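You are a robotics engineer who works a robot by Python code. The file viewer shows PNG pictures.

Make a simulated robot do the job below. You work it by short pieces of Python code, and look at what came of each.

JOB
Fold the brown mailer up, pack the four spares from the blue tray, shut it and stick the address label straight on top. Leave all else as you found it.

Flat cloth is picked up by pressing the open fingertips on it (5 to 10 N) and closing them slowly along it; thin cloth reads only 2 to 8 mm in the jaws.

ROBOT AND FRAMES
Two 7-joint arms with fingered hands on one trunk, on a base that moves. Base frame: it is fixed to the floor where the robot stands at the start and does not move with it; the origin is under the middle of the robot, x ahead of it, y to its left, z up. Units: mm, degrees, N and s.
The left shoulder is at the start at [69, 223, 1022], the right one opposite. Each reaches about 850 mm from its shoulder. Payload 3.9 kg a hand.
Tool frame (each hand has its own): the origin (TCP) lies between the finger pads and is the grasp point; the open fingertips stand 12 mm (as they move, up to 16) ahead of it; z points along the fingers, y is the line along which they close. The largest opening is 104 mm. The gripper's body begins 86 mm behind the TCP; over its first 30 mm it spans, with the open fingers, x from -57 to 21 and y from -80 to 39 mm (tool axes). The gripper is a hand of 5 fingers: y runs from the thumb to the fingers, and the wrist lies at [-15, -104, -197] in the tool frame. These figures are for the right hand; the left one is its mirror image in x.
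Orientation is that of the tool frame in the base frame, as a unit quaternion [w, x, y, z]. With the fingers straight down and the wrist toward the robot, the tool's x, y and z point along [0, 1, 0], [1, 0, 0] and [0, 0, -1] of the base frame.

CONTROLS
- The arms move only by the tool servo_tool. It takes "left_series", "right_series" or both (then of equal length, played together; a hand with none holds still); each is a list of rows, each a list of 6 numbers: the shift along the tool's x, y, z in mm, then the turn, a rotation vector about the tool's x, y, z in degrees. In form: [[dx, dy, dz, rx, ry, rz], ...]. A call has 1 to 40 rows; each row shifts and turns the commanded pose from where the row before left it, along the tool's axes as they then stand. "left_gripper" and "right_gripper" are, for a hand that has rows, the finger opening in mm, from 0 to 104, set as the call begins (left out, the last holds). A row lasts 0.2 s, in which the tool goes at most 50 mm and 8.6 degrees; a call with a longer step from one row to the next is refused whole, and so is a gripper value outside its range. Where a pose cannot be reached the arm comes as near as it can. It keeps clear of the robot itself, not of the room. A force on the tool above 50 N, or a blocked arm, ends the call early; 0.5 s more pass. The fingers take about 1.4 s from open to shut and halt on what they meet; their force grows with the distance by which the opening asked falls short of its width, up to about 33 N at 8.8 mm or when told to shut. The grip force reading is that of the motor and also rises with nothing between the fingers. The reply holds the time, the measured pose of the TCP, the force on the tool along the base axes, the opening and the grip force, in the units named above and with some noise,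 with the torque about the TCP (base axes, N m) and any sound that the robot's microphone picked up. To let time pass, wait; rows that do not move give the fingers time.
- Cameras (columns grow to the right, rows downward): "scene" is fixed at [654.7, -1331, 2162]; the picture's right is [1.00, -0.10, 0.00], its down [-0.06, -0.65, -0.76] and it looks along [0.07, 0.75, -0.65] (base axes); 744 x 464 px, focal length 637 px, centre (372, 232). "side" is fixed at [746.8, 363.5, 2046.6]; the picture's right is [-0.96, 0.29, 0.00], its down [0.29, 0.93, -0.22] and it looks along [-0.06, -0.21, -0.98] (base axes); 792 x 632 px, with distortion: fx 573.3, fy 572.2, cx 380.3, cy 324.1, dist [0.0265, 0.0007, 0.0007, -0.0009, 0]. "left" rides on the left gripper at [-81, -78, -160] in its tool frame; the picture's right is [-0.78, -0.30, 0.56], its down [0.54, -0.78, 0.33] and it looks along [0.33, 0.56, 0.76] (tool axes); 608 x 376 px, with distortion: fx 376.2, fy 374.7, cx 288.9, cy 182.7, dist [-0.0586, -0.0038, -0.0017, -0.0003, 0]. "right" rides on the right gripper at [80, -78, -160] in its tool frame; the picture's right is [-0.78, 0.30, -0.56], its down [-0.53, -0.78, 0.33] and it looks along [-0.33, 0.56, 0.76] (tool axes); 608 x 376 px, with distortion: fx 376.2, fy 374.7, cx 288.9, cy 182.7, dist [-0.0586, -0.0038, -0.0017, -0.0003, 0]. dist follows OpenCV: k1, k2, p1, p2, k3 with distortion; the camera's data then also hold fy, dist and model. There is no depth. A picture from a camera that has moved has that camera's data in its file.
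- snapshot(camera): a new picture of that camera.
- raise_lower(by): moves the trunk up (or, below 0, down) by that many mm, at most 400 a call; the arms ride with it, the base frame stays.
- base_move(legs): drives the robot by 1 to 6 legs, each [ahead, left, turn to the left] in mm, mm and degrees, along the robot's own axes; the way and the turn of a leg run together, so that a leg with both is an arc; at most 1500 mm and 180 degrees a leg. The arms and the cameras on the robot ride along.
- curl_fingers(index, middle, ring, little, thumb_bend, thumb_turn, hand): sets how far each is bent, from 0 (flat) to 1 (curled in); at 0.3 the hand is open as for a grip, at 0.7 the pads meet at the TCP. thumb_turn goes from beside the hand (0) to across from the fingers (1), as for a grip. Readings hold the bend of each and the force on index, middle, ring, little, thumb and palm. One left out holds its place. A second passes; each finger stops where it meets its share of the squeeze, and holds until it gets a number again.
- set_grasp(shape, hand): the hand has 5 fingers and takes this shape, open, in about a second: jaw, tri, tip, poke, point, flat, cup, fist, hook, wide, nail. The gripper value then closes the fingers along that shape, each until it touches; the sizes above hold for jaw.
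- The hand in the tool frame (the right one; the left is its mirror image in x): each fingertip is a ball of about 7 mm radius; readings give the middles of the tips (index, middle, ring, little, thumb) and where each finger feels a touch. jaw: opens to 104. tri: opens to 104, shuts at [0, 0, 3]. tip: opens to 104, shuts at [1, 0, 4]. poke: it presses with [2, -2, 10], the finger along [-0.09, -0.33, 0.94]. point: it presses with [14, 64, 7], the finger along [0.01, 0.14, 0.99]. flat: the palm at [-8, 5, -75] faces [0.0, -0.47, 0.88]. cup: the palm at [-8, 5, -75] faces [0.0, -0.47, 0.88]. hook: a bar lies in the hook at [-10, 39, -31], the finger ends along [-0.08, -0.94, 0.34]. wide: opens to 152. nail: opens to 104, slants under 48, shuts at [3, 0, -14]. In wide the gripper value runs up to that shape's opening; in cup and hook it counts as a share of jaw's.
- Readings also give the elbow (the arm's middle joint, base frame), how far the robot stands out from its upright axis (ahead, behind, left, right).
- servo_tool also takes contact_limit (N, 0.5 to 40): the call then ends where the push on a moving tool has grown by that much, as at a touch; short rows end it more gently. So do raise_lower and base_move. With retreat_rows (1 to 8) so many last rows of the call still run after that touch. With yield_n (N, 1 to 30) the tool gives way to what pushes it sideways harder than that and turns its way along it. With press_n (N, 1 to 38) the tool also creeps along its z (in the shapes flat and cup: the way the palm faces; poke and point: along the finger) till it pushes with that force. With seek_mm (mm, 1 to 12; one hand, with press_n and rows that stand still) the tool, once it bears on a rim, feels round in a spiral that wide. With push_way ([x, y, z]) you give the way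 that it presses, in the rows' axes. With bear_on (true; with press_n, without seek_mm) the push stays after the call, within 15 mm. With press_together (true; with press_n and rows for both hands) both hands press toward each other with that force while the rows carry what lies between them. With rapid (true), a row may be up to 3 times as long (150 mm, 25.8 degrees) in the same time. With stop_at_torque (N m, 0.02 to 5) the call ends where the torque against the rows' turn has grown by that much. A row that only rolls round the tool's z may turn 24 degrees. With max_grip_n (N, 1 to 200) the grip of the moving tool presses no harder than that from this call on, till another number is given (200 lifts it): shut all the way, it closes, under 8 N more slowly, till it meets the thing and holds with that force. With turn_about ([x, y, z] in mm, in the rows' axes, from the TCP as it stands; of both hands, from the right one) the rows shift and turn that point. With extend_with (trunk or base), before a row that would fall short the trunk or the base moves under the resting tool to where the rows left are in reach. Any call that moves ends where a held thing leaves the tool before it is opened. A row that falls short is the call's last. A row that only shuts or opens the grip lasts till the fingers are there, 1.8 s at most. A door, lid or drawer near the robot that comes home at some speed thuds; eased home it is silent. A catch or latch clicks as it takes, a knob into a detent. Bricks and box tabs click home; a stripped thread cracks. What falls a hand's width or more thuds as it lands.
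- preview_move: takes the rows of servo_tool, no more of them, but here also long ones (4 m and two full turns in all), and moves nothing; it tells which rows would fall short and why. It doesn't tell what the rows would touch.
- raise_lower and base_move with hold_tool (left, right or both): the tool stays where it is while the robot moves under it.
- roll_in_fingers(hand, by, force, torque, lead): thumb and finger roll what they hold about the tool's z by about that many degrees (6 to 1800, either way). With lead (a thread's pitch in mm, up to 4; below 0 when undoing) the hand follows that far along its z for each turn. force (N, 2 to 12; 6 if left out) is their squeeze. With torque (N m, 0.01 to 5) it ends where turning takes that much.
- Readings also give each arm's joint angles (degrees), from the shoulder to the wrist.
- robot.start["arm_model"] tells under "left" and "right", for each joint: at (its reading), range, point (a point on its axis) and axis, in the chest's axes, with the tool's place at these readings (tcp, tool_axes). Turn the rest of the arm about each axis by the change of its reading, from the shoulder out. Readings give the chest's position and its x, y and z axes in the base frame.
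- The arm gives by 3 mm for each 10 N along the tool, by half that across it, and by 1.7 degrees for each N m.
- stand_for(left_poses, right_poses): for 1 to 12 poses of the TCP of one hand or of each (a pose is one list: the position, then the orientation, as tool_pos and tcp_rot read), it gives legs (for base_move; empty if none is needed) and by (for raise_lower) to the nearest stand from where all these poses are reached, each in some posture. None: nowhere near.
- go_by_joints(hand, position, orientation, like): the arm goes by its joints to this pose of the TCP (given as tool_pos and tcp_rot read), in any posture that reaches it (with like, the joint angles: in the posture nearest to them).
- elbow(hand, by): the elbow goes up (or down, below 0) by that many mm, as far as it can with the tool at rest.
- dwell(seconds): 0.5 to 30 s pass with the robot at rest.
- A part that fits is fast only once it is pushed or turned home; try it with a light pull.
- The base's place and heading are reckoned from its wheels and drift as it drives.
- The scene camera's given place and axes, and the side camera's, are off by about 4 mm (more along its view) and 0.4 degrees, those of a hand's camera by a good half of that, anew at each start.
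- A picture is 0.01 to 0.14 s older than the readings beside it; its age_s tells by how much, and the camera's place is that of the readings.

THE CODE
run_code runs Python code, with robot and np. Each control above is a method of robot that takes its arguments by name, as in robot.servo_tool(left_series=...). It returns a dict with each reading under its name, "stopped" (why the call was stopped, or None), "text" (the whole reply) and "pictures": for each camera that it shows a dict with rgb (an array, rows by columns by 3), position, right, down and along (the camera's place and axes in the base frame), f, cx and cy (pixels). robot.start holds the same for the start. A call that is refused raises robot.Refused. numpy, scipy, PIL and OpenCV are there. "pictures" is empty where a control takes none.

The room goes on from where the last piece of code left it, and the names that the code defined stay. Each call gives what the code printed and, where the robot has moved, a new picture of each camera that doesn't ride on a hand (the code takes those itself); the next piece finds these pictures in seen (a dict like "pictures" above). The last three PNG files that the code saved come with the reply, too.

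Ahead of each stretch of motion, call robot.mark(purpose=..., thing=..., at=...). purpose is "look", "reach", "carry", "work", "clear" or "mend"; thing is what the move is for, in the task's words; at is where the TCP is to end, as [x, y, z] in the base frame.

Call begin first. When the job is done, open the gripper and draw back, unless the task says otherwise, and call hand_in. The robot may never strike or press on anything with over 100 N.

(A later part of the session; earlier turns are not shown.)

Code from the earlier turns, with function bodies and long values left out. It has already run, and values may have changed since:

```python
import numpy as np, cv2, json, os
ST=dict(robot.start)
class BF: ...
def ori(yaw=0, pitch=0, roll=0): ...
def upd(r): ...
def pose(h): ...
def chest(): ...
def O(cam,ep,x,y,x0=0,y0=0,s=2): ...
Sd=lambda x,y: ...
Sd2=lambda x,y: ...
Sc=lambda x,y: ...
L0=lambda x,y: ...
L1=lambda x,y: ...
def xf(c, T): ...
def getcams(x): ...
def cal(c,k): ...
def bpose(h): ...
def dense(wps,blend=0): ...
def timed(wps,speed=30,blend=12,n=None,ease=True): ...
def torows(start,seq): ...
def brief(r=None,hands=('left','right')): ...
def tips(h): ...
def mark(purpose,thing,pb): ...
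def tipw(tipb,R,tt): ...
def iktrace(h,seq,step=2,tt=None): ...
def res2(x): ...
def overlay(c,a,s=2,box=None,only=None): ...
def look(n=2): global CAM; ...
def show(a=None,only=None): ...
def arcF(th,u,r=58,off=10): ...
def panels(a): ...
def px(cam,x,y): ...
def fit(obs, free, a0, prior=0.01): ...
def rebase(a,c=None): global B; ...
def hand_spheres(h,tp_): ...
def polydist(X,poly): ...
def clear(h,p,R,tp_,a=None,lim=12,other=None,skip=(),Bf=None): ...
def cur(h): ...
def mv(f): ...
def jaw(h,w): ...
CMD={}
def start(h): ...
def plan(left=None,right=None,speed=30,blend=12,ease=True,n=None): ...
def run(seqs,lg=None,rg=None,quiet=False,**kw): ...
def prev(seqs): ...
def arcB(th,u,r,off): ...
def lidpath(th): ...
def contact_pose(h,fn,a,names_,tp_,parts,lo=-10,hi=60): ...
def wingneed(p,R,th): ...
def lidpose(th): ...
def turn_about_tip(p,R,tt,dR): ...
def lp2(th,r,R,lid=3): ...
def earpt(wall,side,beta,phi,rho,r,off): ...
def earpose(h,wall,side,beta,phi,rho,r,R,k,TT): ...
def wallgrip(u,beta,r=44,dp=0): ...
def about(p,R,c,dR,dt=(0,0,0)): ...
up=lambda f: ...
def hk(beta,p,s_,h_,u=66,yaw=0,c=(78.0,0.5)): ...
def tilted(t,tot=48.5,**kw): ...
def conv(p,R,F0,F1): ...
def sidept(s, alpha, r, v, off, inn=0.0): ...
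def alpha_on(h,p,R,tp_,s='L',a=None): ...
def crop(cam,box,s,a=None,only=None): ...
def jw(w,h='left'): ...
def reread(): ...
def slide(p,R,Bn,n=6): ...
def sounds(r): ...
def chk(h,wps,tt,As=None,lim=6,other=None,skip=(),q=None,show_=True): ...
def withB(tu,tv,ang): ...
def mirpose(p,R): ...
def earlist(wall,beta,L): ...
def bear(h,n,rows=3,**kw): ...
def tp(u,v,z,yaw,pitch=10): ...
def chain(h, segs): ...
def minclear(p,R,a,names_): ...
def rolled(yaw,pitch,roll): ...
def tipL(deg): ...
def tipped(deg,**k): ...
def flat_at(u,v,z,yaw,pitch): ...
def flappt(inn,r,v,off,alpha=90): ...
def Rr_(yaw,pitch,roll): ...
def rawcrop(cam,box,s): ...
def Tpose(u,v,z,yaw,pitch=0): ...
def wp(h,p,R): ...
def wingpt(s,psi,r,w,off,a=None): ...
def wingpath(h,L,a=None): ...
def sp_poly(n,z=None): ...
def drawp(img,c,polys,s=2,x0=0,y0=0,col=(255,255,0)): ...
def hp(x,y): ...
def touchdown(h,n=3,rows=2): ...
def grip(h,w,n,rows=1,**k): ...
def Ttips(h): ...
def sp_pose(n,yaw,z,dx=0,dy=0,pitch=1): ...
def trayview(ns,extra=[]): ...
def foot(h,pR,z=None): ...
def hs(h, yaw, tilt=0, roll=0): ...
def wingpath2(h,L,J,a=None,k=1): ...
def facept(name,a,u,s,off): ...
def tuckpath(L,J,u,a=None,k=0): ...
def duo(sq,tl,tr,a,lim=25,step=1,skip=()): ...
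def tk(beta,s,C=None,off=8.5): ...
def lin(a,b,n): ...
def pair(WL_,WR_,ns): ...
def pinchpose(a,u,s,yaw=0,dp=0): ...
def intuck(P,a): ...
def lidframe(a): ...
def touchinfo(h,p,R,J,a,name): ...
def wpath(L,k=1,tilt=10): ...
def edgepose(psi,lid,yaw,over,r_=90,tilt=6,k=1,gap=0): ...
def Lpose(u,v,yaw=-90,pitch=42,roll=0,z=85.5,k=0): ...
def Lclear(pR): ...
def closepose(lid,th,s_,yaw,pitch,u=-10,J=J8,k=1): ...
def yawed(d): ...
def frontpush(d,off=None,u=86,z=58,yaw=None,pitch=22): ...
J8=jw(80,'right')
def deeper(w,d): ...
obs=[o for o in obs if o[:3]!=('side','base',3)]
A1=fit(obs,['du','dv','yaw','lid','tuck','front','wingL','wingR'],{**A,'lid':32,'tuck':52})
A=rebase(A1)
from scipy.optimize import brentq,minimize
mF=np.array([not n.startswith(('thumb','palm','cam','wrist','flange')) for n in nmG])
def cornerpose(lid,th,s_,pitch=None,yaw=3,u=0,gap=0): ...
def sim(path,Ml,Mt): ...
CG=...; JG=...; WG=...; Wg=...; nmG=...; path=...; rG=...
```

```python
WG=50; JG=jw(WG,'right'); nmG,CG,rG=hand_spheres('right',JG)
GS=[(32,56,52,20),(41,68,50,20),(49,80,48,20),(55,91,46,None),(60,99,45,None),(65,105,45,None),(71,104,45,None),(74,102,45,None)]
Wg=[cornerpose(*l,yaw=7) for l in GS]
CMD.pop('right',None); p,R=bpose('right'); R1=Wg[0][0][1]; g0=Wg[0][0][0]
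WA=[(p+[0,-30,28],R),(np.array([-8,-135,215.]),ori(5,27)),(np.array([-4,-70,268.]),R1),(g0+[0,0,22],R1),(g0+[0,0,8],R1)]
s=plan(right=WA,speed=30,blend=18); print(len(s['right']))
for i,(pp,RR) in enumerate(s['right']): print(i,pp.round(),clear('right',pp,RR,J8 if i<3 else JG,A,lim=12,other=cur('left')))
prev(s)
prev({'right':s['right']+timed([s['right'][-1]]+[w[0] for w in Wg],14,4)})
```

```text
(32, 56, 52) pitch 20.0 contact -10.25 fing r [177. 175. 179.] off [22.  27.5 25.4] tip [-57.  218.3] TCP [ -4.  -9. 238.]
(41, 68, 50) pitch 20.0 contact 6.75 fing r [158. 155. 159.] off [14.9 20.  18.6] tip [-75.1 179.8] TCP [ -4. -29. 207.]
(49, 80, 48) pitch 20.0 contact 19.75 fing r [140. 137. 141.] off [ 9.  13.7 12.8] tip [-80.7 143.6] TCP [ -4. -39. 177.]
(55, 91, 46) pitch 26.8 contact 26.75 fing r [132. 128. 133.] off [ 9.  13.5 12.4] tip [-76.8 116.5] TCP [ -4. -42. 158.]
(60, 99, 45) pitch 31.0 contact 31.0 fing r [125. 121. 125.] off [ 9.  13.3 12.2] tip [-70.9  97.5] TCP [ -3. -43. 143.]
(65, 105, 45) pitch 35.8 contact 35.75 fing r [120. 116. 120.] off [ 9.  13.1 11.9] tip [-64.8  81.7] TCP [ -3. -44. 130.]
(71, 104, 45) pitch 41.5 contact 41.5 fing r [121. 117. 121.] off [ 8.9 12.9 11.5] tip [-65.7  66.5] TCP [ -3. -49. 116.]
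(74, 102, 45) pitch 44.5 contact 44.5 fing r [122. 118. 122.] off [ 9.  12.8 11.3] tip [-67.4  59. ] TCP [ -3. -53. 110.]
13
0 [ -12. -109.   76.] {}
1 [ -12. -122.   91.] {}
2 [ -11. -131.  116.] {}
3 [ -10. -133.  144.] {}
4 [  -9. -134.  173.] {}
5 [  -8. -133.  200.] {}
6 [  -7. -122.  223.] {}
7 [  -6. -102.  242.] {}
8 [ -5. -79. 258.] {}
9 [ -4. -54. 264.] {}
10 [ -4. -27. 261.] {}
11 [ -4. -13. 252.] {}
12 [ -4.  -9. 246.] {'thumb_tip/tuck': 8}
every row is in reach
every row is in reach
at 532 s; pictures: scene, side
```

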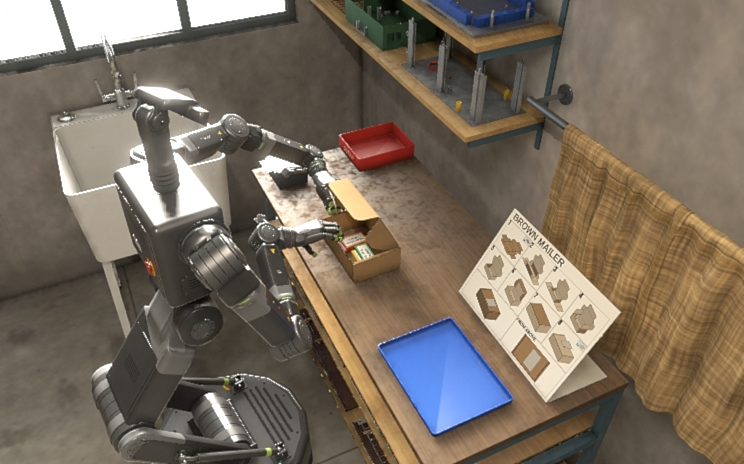

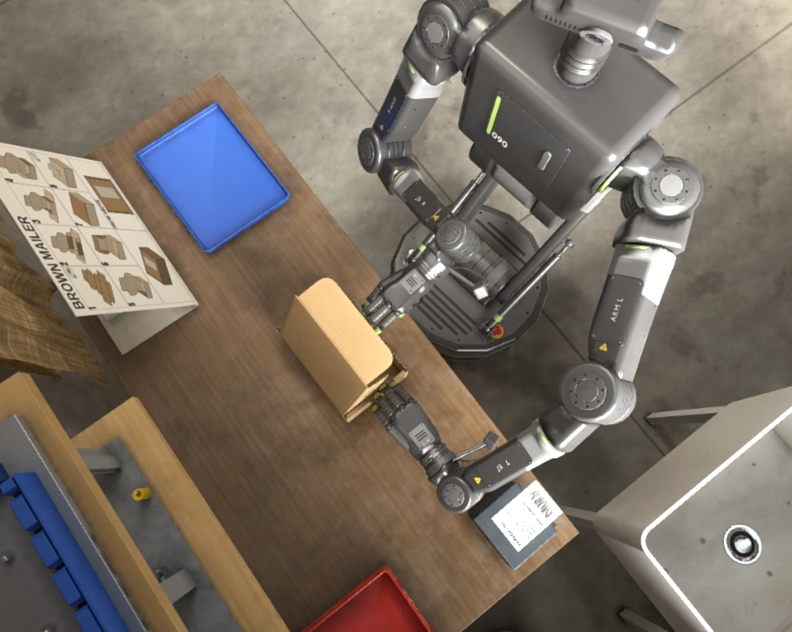

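```python
WA[0]=(p+[0,-10,26],R); WA.insert(1,(p+[0,-30,65],R))
s=plan(right=WA,speed=28,blend=14); print(len(s['right']))
mark('mend','tuck flap of the mailer: take lid and flap in a corner grip',g0)
r=run(s,rg=50); brief(None,['left']); JG=np.array(ST['right_fingertips']); print(JG); print(intuck(tips('right'),A))
look(1); show(A)
```

```text
14
right off aim by [-1.7 -2.3 -1.8]
  # left_touch: [-, [11.1, 26.3, 11.6], -, -, -]
  # right joints allow a turn about the tool's z of: [30.0, -240.0]
  # stops so far: 1, the hardest at 52 N
right p [ -5.7 -10.9 243.9] F [0.2 0.  0.1] w 50.4 ff [0.1, 0.0, 0.0, 0.0, 0.1, 0.0] q [  48.   -1.  -42.  113.   -8. -105.   39.]
left p [-141.7  -22.2   69.6] F [-1.6 -1.5 14.3] w 39.2 ff [0.0, 14.0, 0.1, 0.0, 0.0, 0.1] q [  78.   30. -122.   45.   16.   81.   56.]
[[  5.1  32.    4.2]
 [-11.5  31.7   3.7]
 [-28.   32.9  -0.5]
 [-42.2  34.2 -11.9]
 [  0.1 -32.9   2.9]]
[[-0.4 41.8]
 [-1.9 42.3]
 [-3.1 46.8]
 [-0.9 57.8]
 [57.  13.6]]
at 536 s; pictures: scene, side, a.png, b.png, c.png
```

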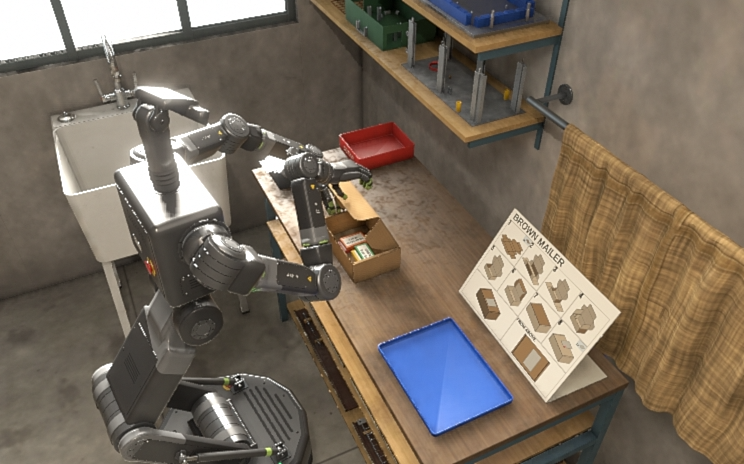

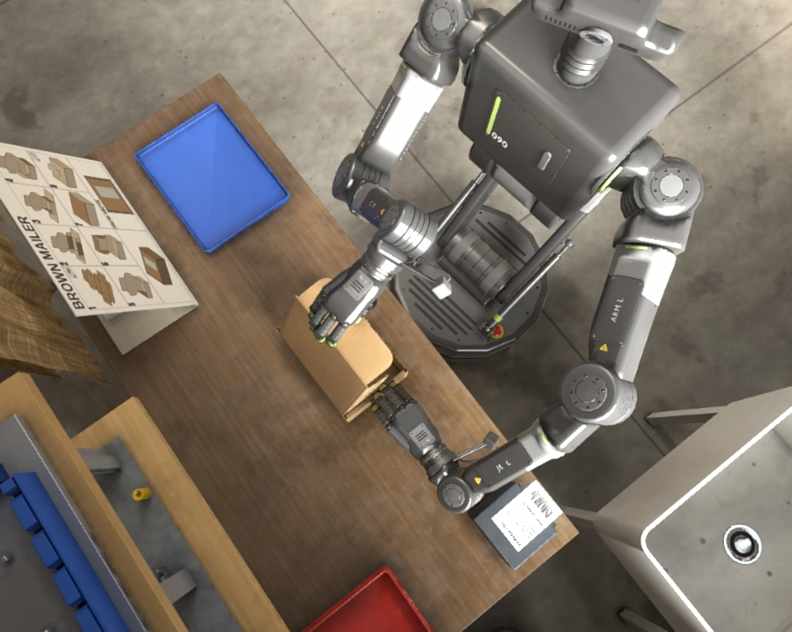

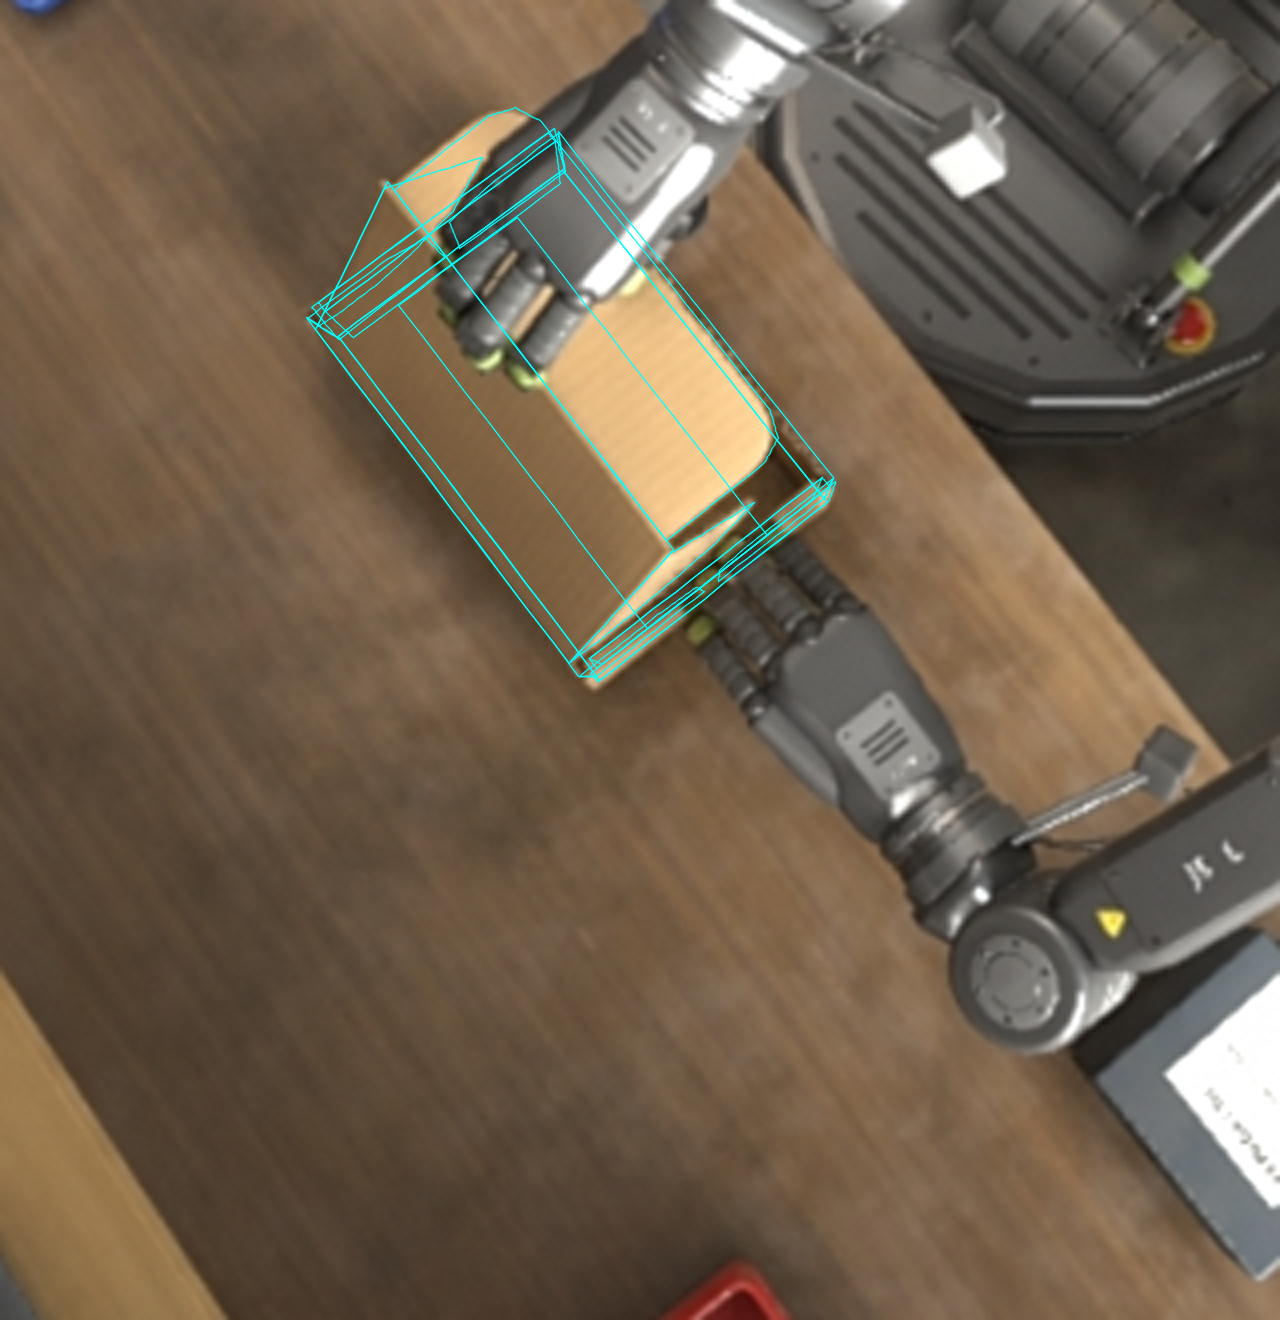

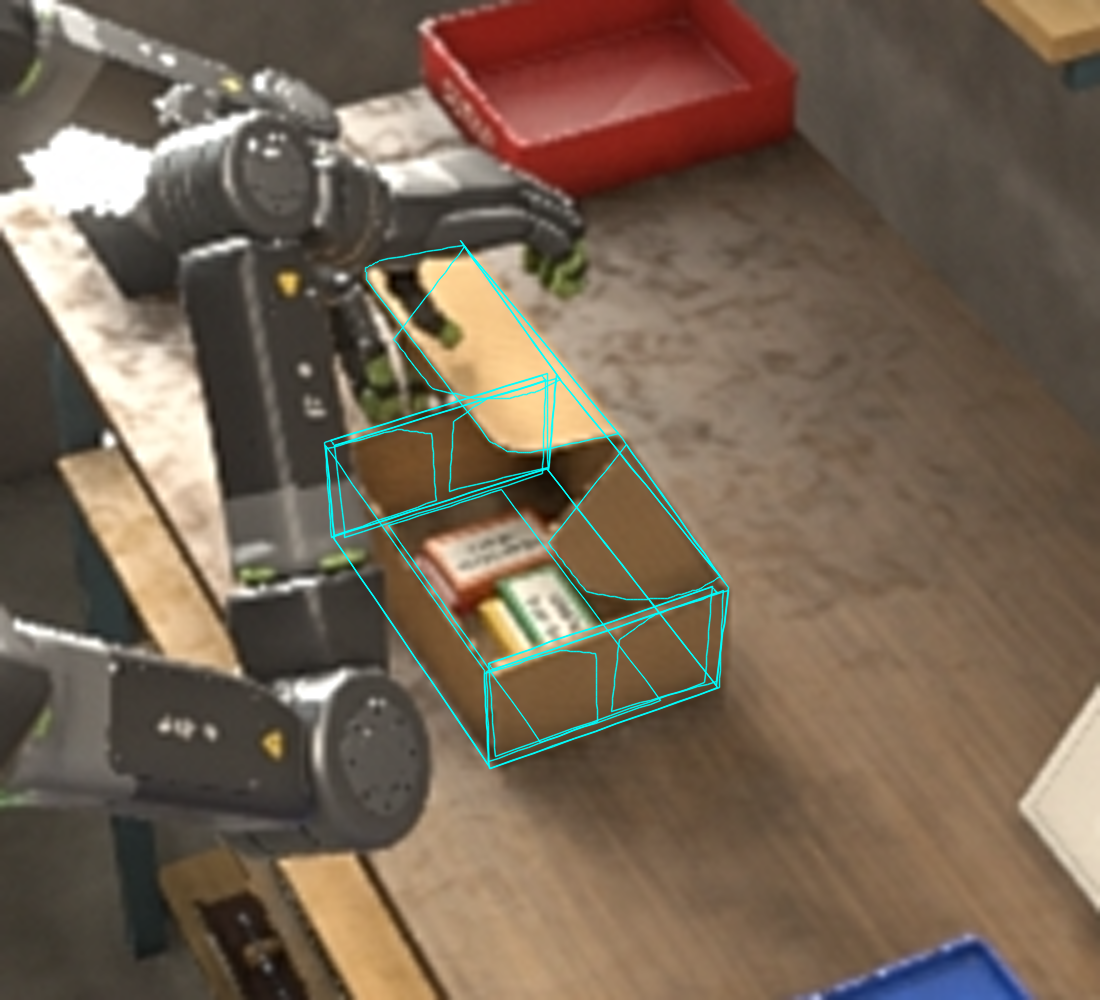

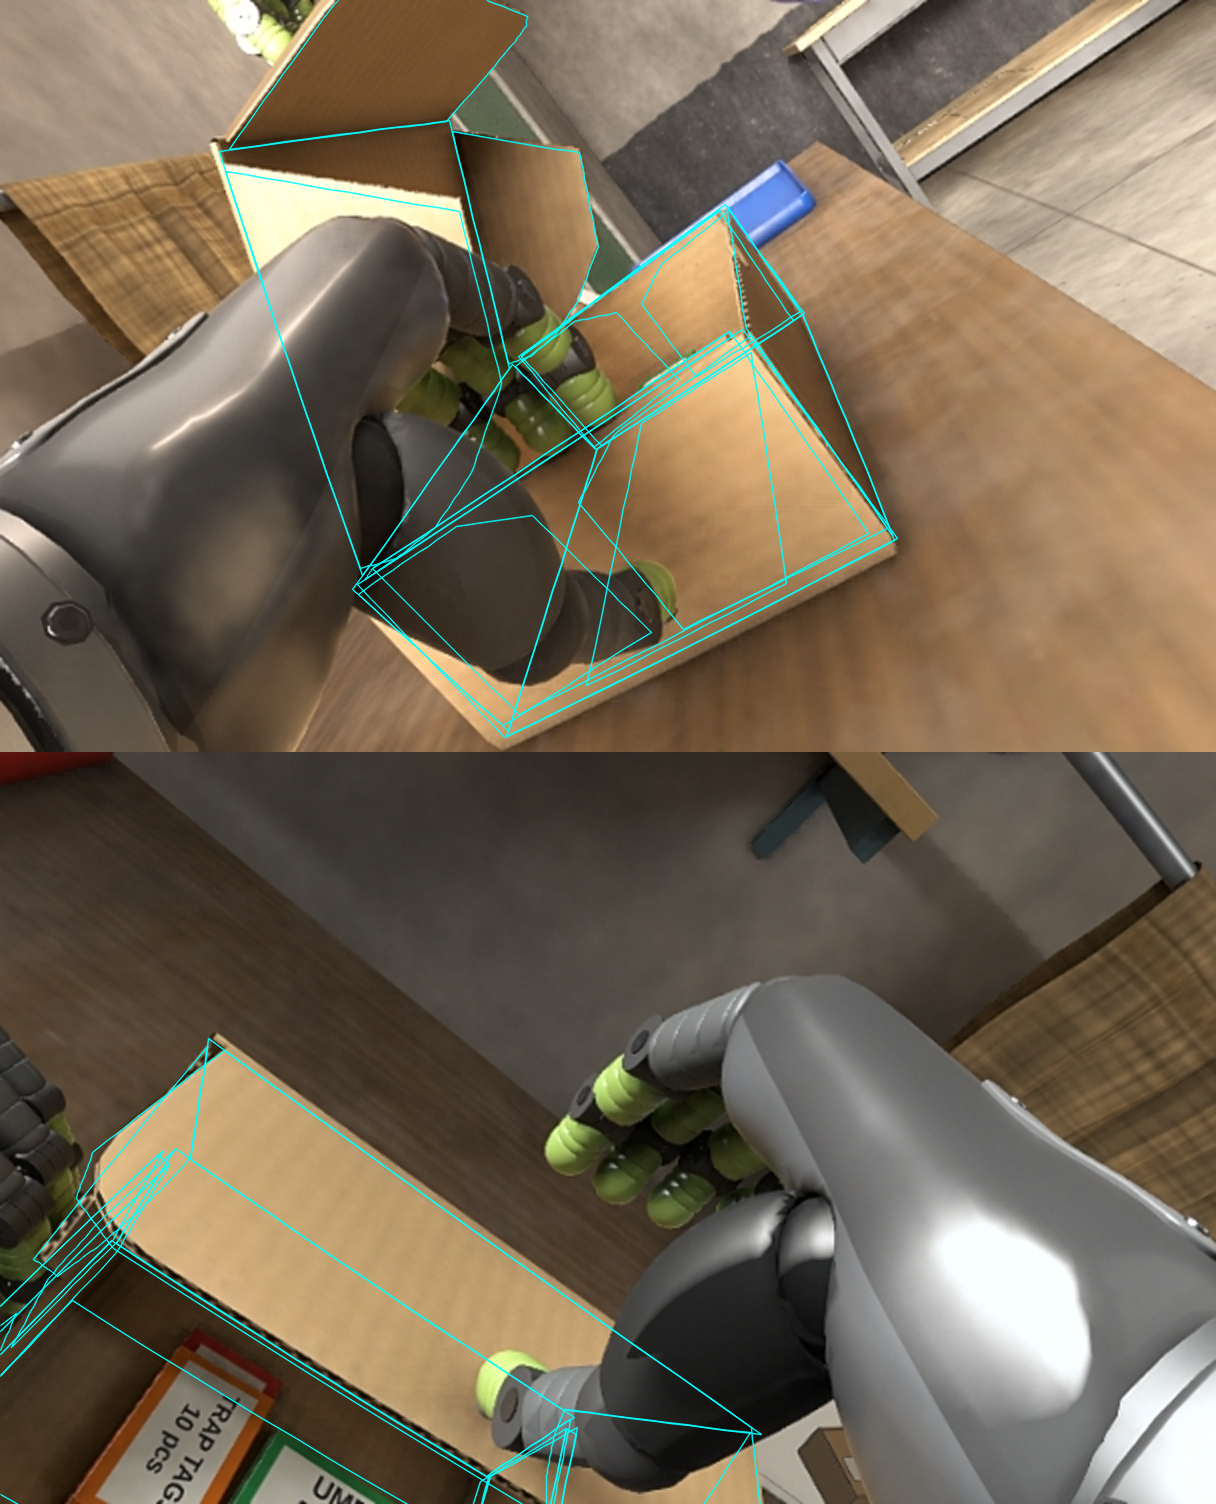

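```python
nmG,CG,rG=hand_spheres('right',JG)
GS=[(32,56,50,20),(41,68,49,20),(49,80,47,20),(55,91,46,None),(60,100,45,None),(65,106,45,None),(71,105,45,None),(74,103,45,None)]
Wg=[cornerpose(*l,yaw=7) for l in GS]
CMD.pop('right',None)
mark('work','lid of the mailer: shut it with the tuck flap inside',Wg[-1][0][0])
s={'right':chain('right',[([Wg[0][0]],5,0),([w[0] for w in Wg[1:5]],12,6)])}; print(len(s['right']))
if prev(s):
    r=run(s); brief(None,['left']); look(2); show(Wg[4][1]); print(intuck(tips('right'),Wg[4][1]))
```

```text
(32, 56, 50) pitch 20.0 contact -16.25 fing r [176. 175. 178.] off [27.  28.6 32.1] tip [-57.  218.3] TCP [ -4.  -4. 239.]
(41, 68, 49) pitch 20.0 contact 0.25 fing r [157. 157. 159.] off [19.1 20.6 24.5] tip [-75.1 179.8] TCP [ -4. -25. 208.]
(49, 80, 47) pitch 20.0 contact 12.25 fing r [139. 138. 140.] off [13.2 14.6 18.8] tip [-80.7 143.6] TCP [ -4. -36. 179.]
(55, 91, 46) pitch 20.5 contact 20.5 fing r [125. 124. 125.] off [ 8.9 10.1 14.5] tip [-76.8 116.5] TCP [ -4. -38. 157.]
(60, 100, 45) pitch 25.0 contact 25.0 fing r [117. 116. 118.] off [ 8.9 10.  14.2] tip [-69.7  96.9] TCP [ -4. -39. 142.]
(65, 106, 45) pitch 29.8 contact 29.75 fing r [112. 111. 112.] off [ 8.9  9.9 14. ] tip [-63.6  81.4] TCP [ -4. -39. 128.]
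(71, 105, 45) pitch 35.8 contact 35.75 fing r [113. 112. 113.] off [ 9.   9.7 13.7] tip [-64.5  66.3] TCP [ -3. -45. 116.]
(74, 103, 45) pitch 38.8 contact 38.75 fing r [115. 113. 115.] off [ 9.   9.6 13.5] tip [-66.2  58.9] TCP [ -3. -48. 109.]
16
every row is in reach
  # left_touch: [-, [10.4, 25.3, 11.5], -, -, -]
  # right_touch: [-, -, -, -, [-2.0, -30.0, 8.1]]
  # right joints allow a turn about the tool's z of: [40.0, -260.0]
  # stops so far: 1, the hardest at 52 N
right p [ -4.2 -38.2 143.4] F [ 1.6 -2.7  2.6] w 50.8 ff [0.1, 0.0, 0.1, 0.0, 3.4, 0.0] q [ 33.   6. -51. 116. -19. -92.  48.]
left p [-141.5  -22.2   69.8] F [-0.7  0.3 12.8] w 39.3 ff [0.1, 13.5, 0.0, 0.0, 0.0, 0.0] q [  78.   30. -122.   45.   16.   81.   56.]
[[ -4.9 -32.3]
 [ -5.8 -33.6]
 [-10.2 -33.1]
 [-19.3 -26.9]
 [ 43.1   9.9]]
at 539 s; pictures: scene, side, a.png, b.png, c.png
```

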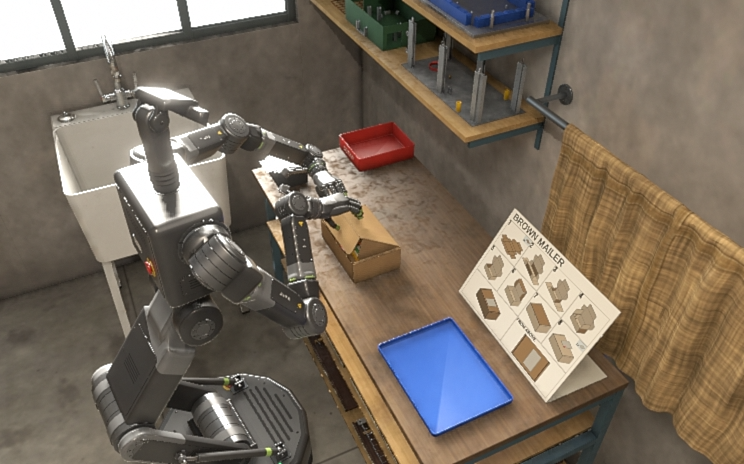

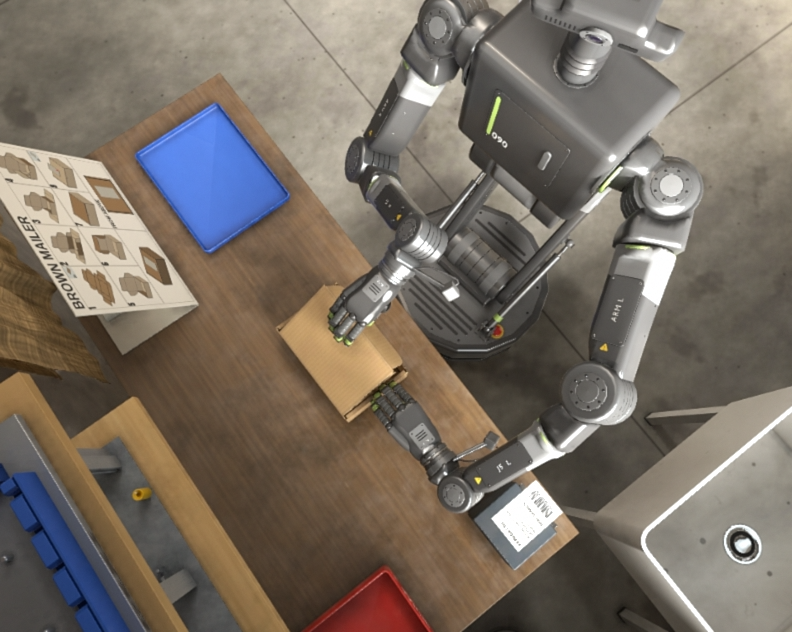

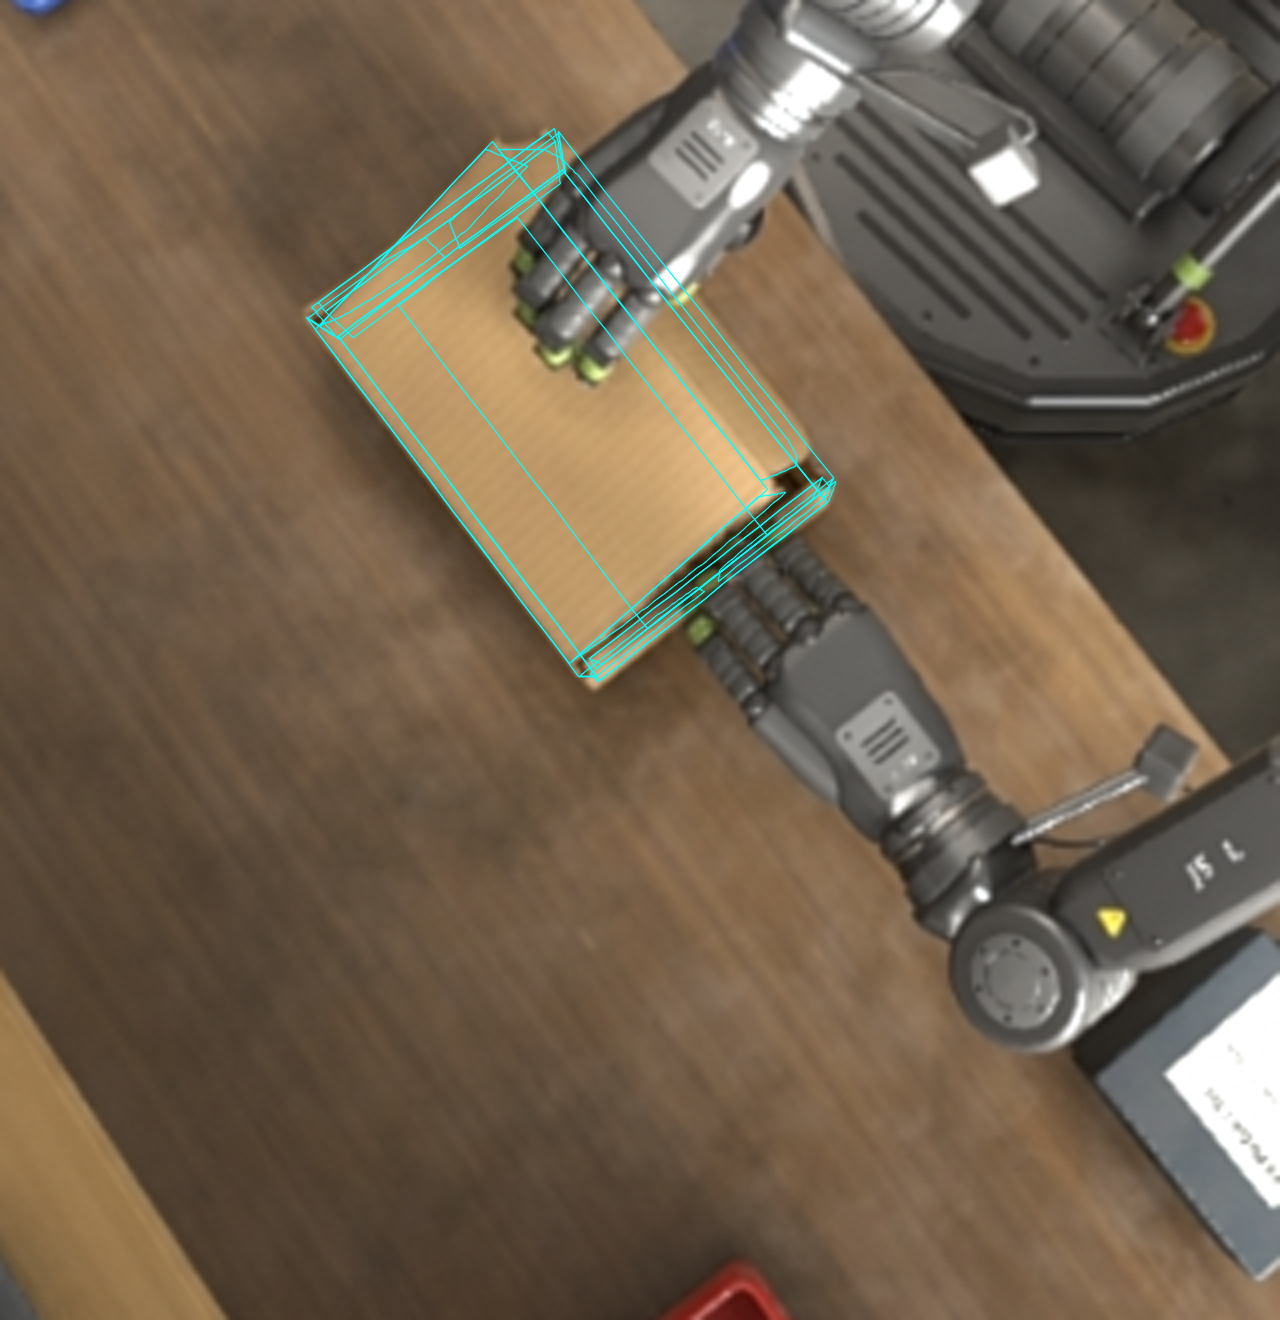

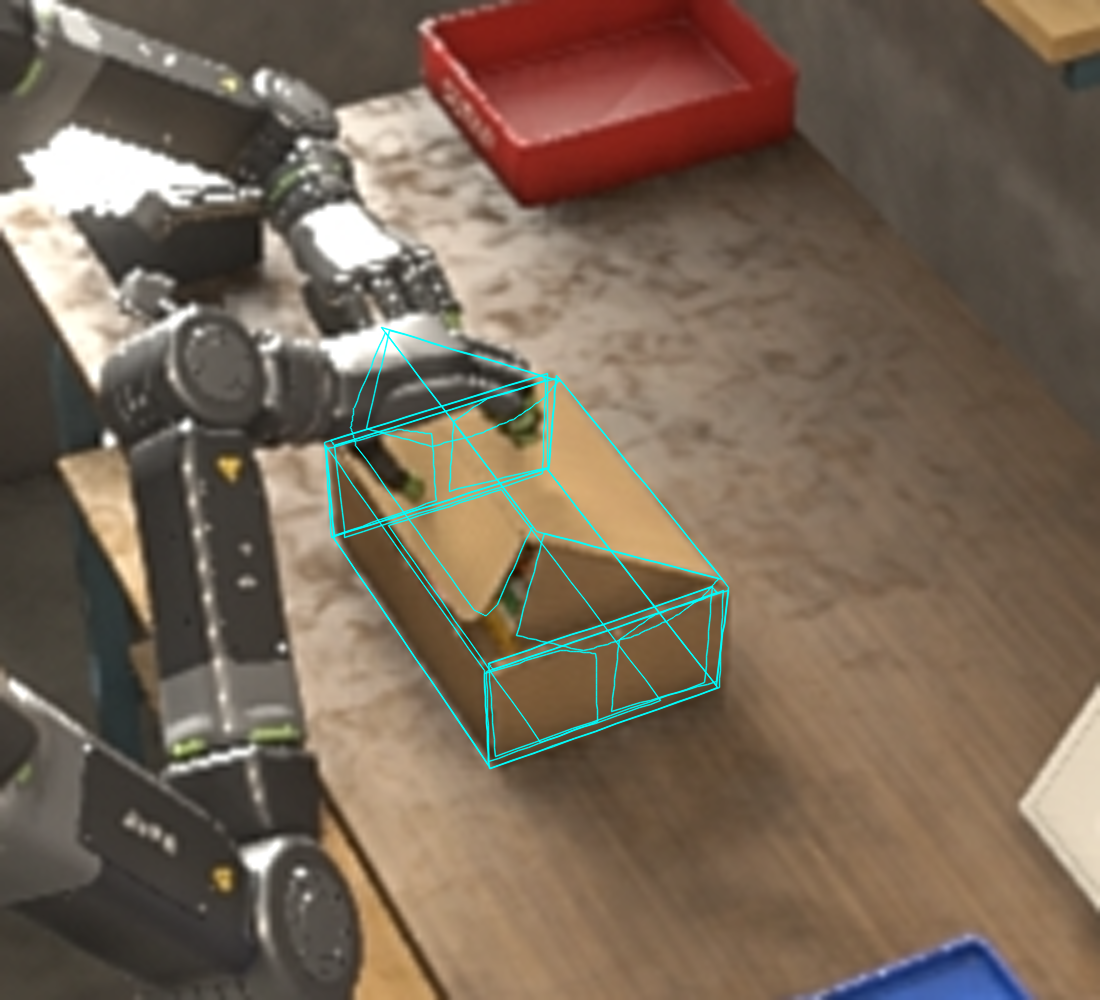

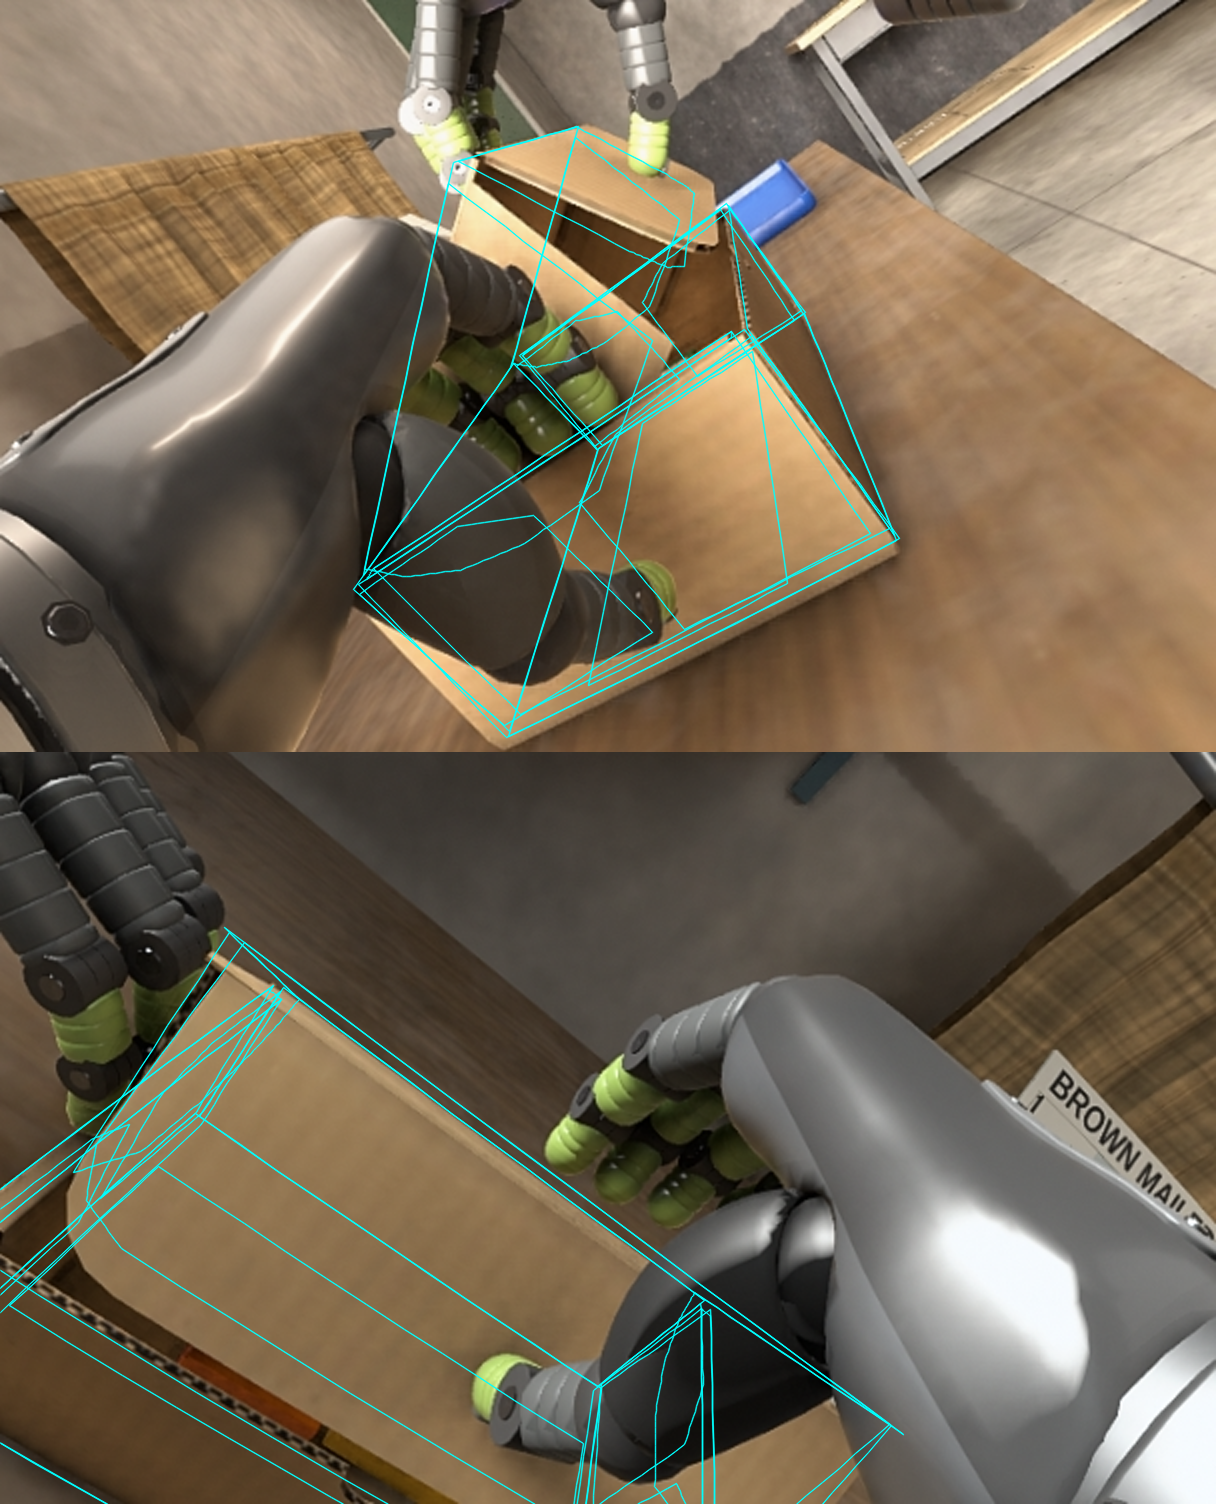

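```python
obs=[('side','lid',(2,3),740,448),('side','tuck',(4,5),760,388),('scene','lid',2,530,540),('scene','tuck',4,467,618),('left','lid',2,582,126),('left','lid',3,470,165),('left','tuck',5,716,245),('left','tuck',4,716,192),
('right','lid',(2,3),430,1112),('right','tuck',(4,5),300,1400),('right','tuck',(4,5),420,1468),('right','front',(2,3),200,1385),('right','front',(2,3),60,1302)]
A1=fit(obs,['du','lid','tuck','front'],Wg[4][1])
print('tip',panels(A1)['tuck'][4].round(1),'front top',panels(A1)['front'][2].round(1)); print(intuck(tips('right'),A1))
o,M=lidframe(A1); print(((tips('right')-o)@M).round(1)); print(tips('right').round(1))
show(A1)
```

```text
{'front': 90.1, 'du': 2.9, 'dv': 0.0, 'yaw': 0.0, 'back': 85.3, 'lid': 61.7, 'frontL': 90, 'frontR': 90, 'rx': 0, 'dz': 0, 'wingL': 90, 'backL': 90, 'ry': -0.2, 'sideL': 90, 'sideR': 90, 'inL': 180, 'spL': 0, 'wingR': 90, 'backR': 90, 'inR': 180, 'spR': 0, 'tuck': 93.1}
res [0.1 1.6 0.8 0.9 2.5 0.8 5.  5.6 1.8 0.3 1.6 0.5 0.5]
tip [ 87.6 -78.   96.3] front top [117.6 -76.4  77.9]
[[-12.3 -32. ]
 [-13.2 -33.3]
 [-17.6 -32.3]
 [-26.1 -25.3]
 [ 39.4   5.7]]
[[-15.4 117.7 -14. ]
 [  1.1 116.5 -15. ]
 [ 17.6 117.7 -19.3]
 [ 32.2 125.1 -27.4]
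 [ -3.3 152.5  39.7]]
[[-13.   -8.2 153. ]
 [  3.5  -6.7 153.3]
 [ 20.   -5.3 157.6]
 [ 34.5  -7.1 168.5]
 [ -0.8 -66.7 127. ]]
at 539 s; pictures: a.png, b.png, c.png
```

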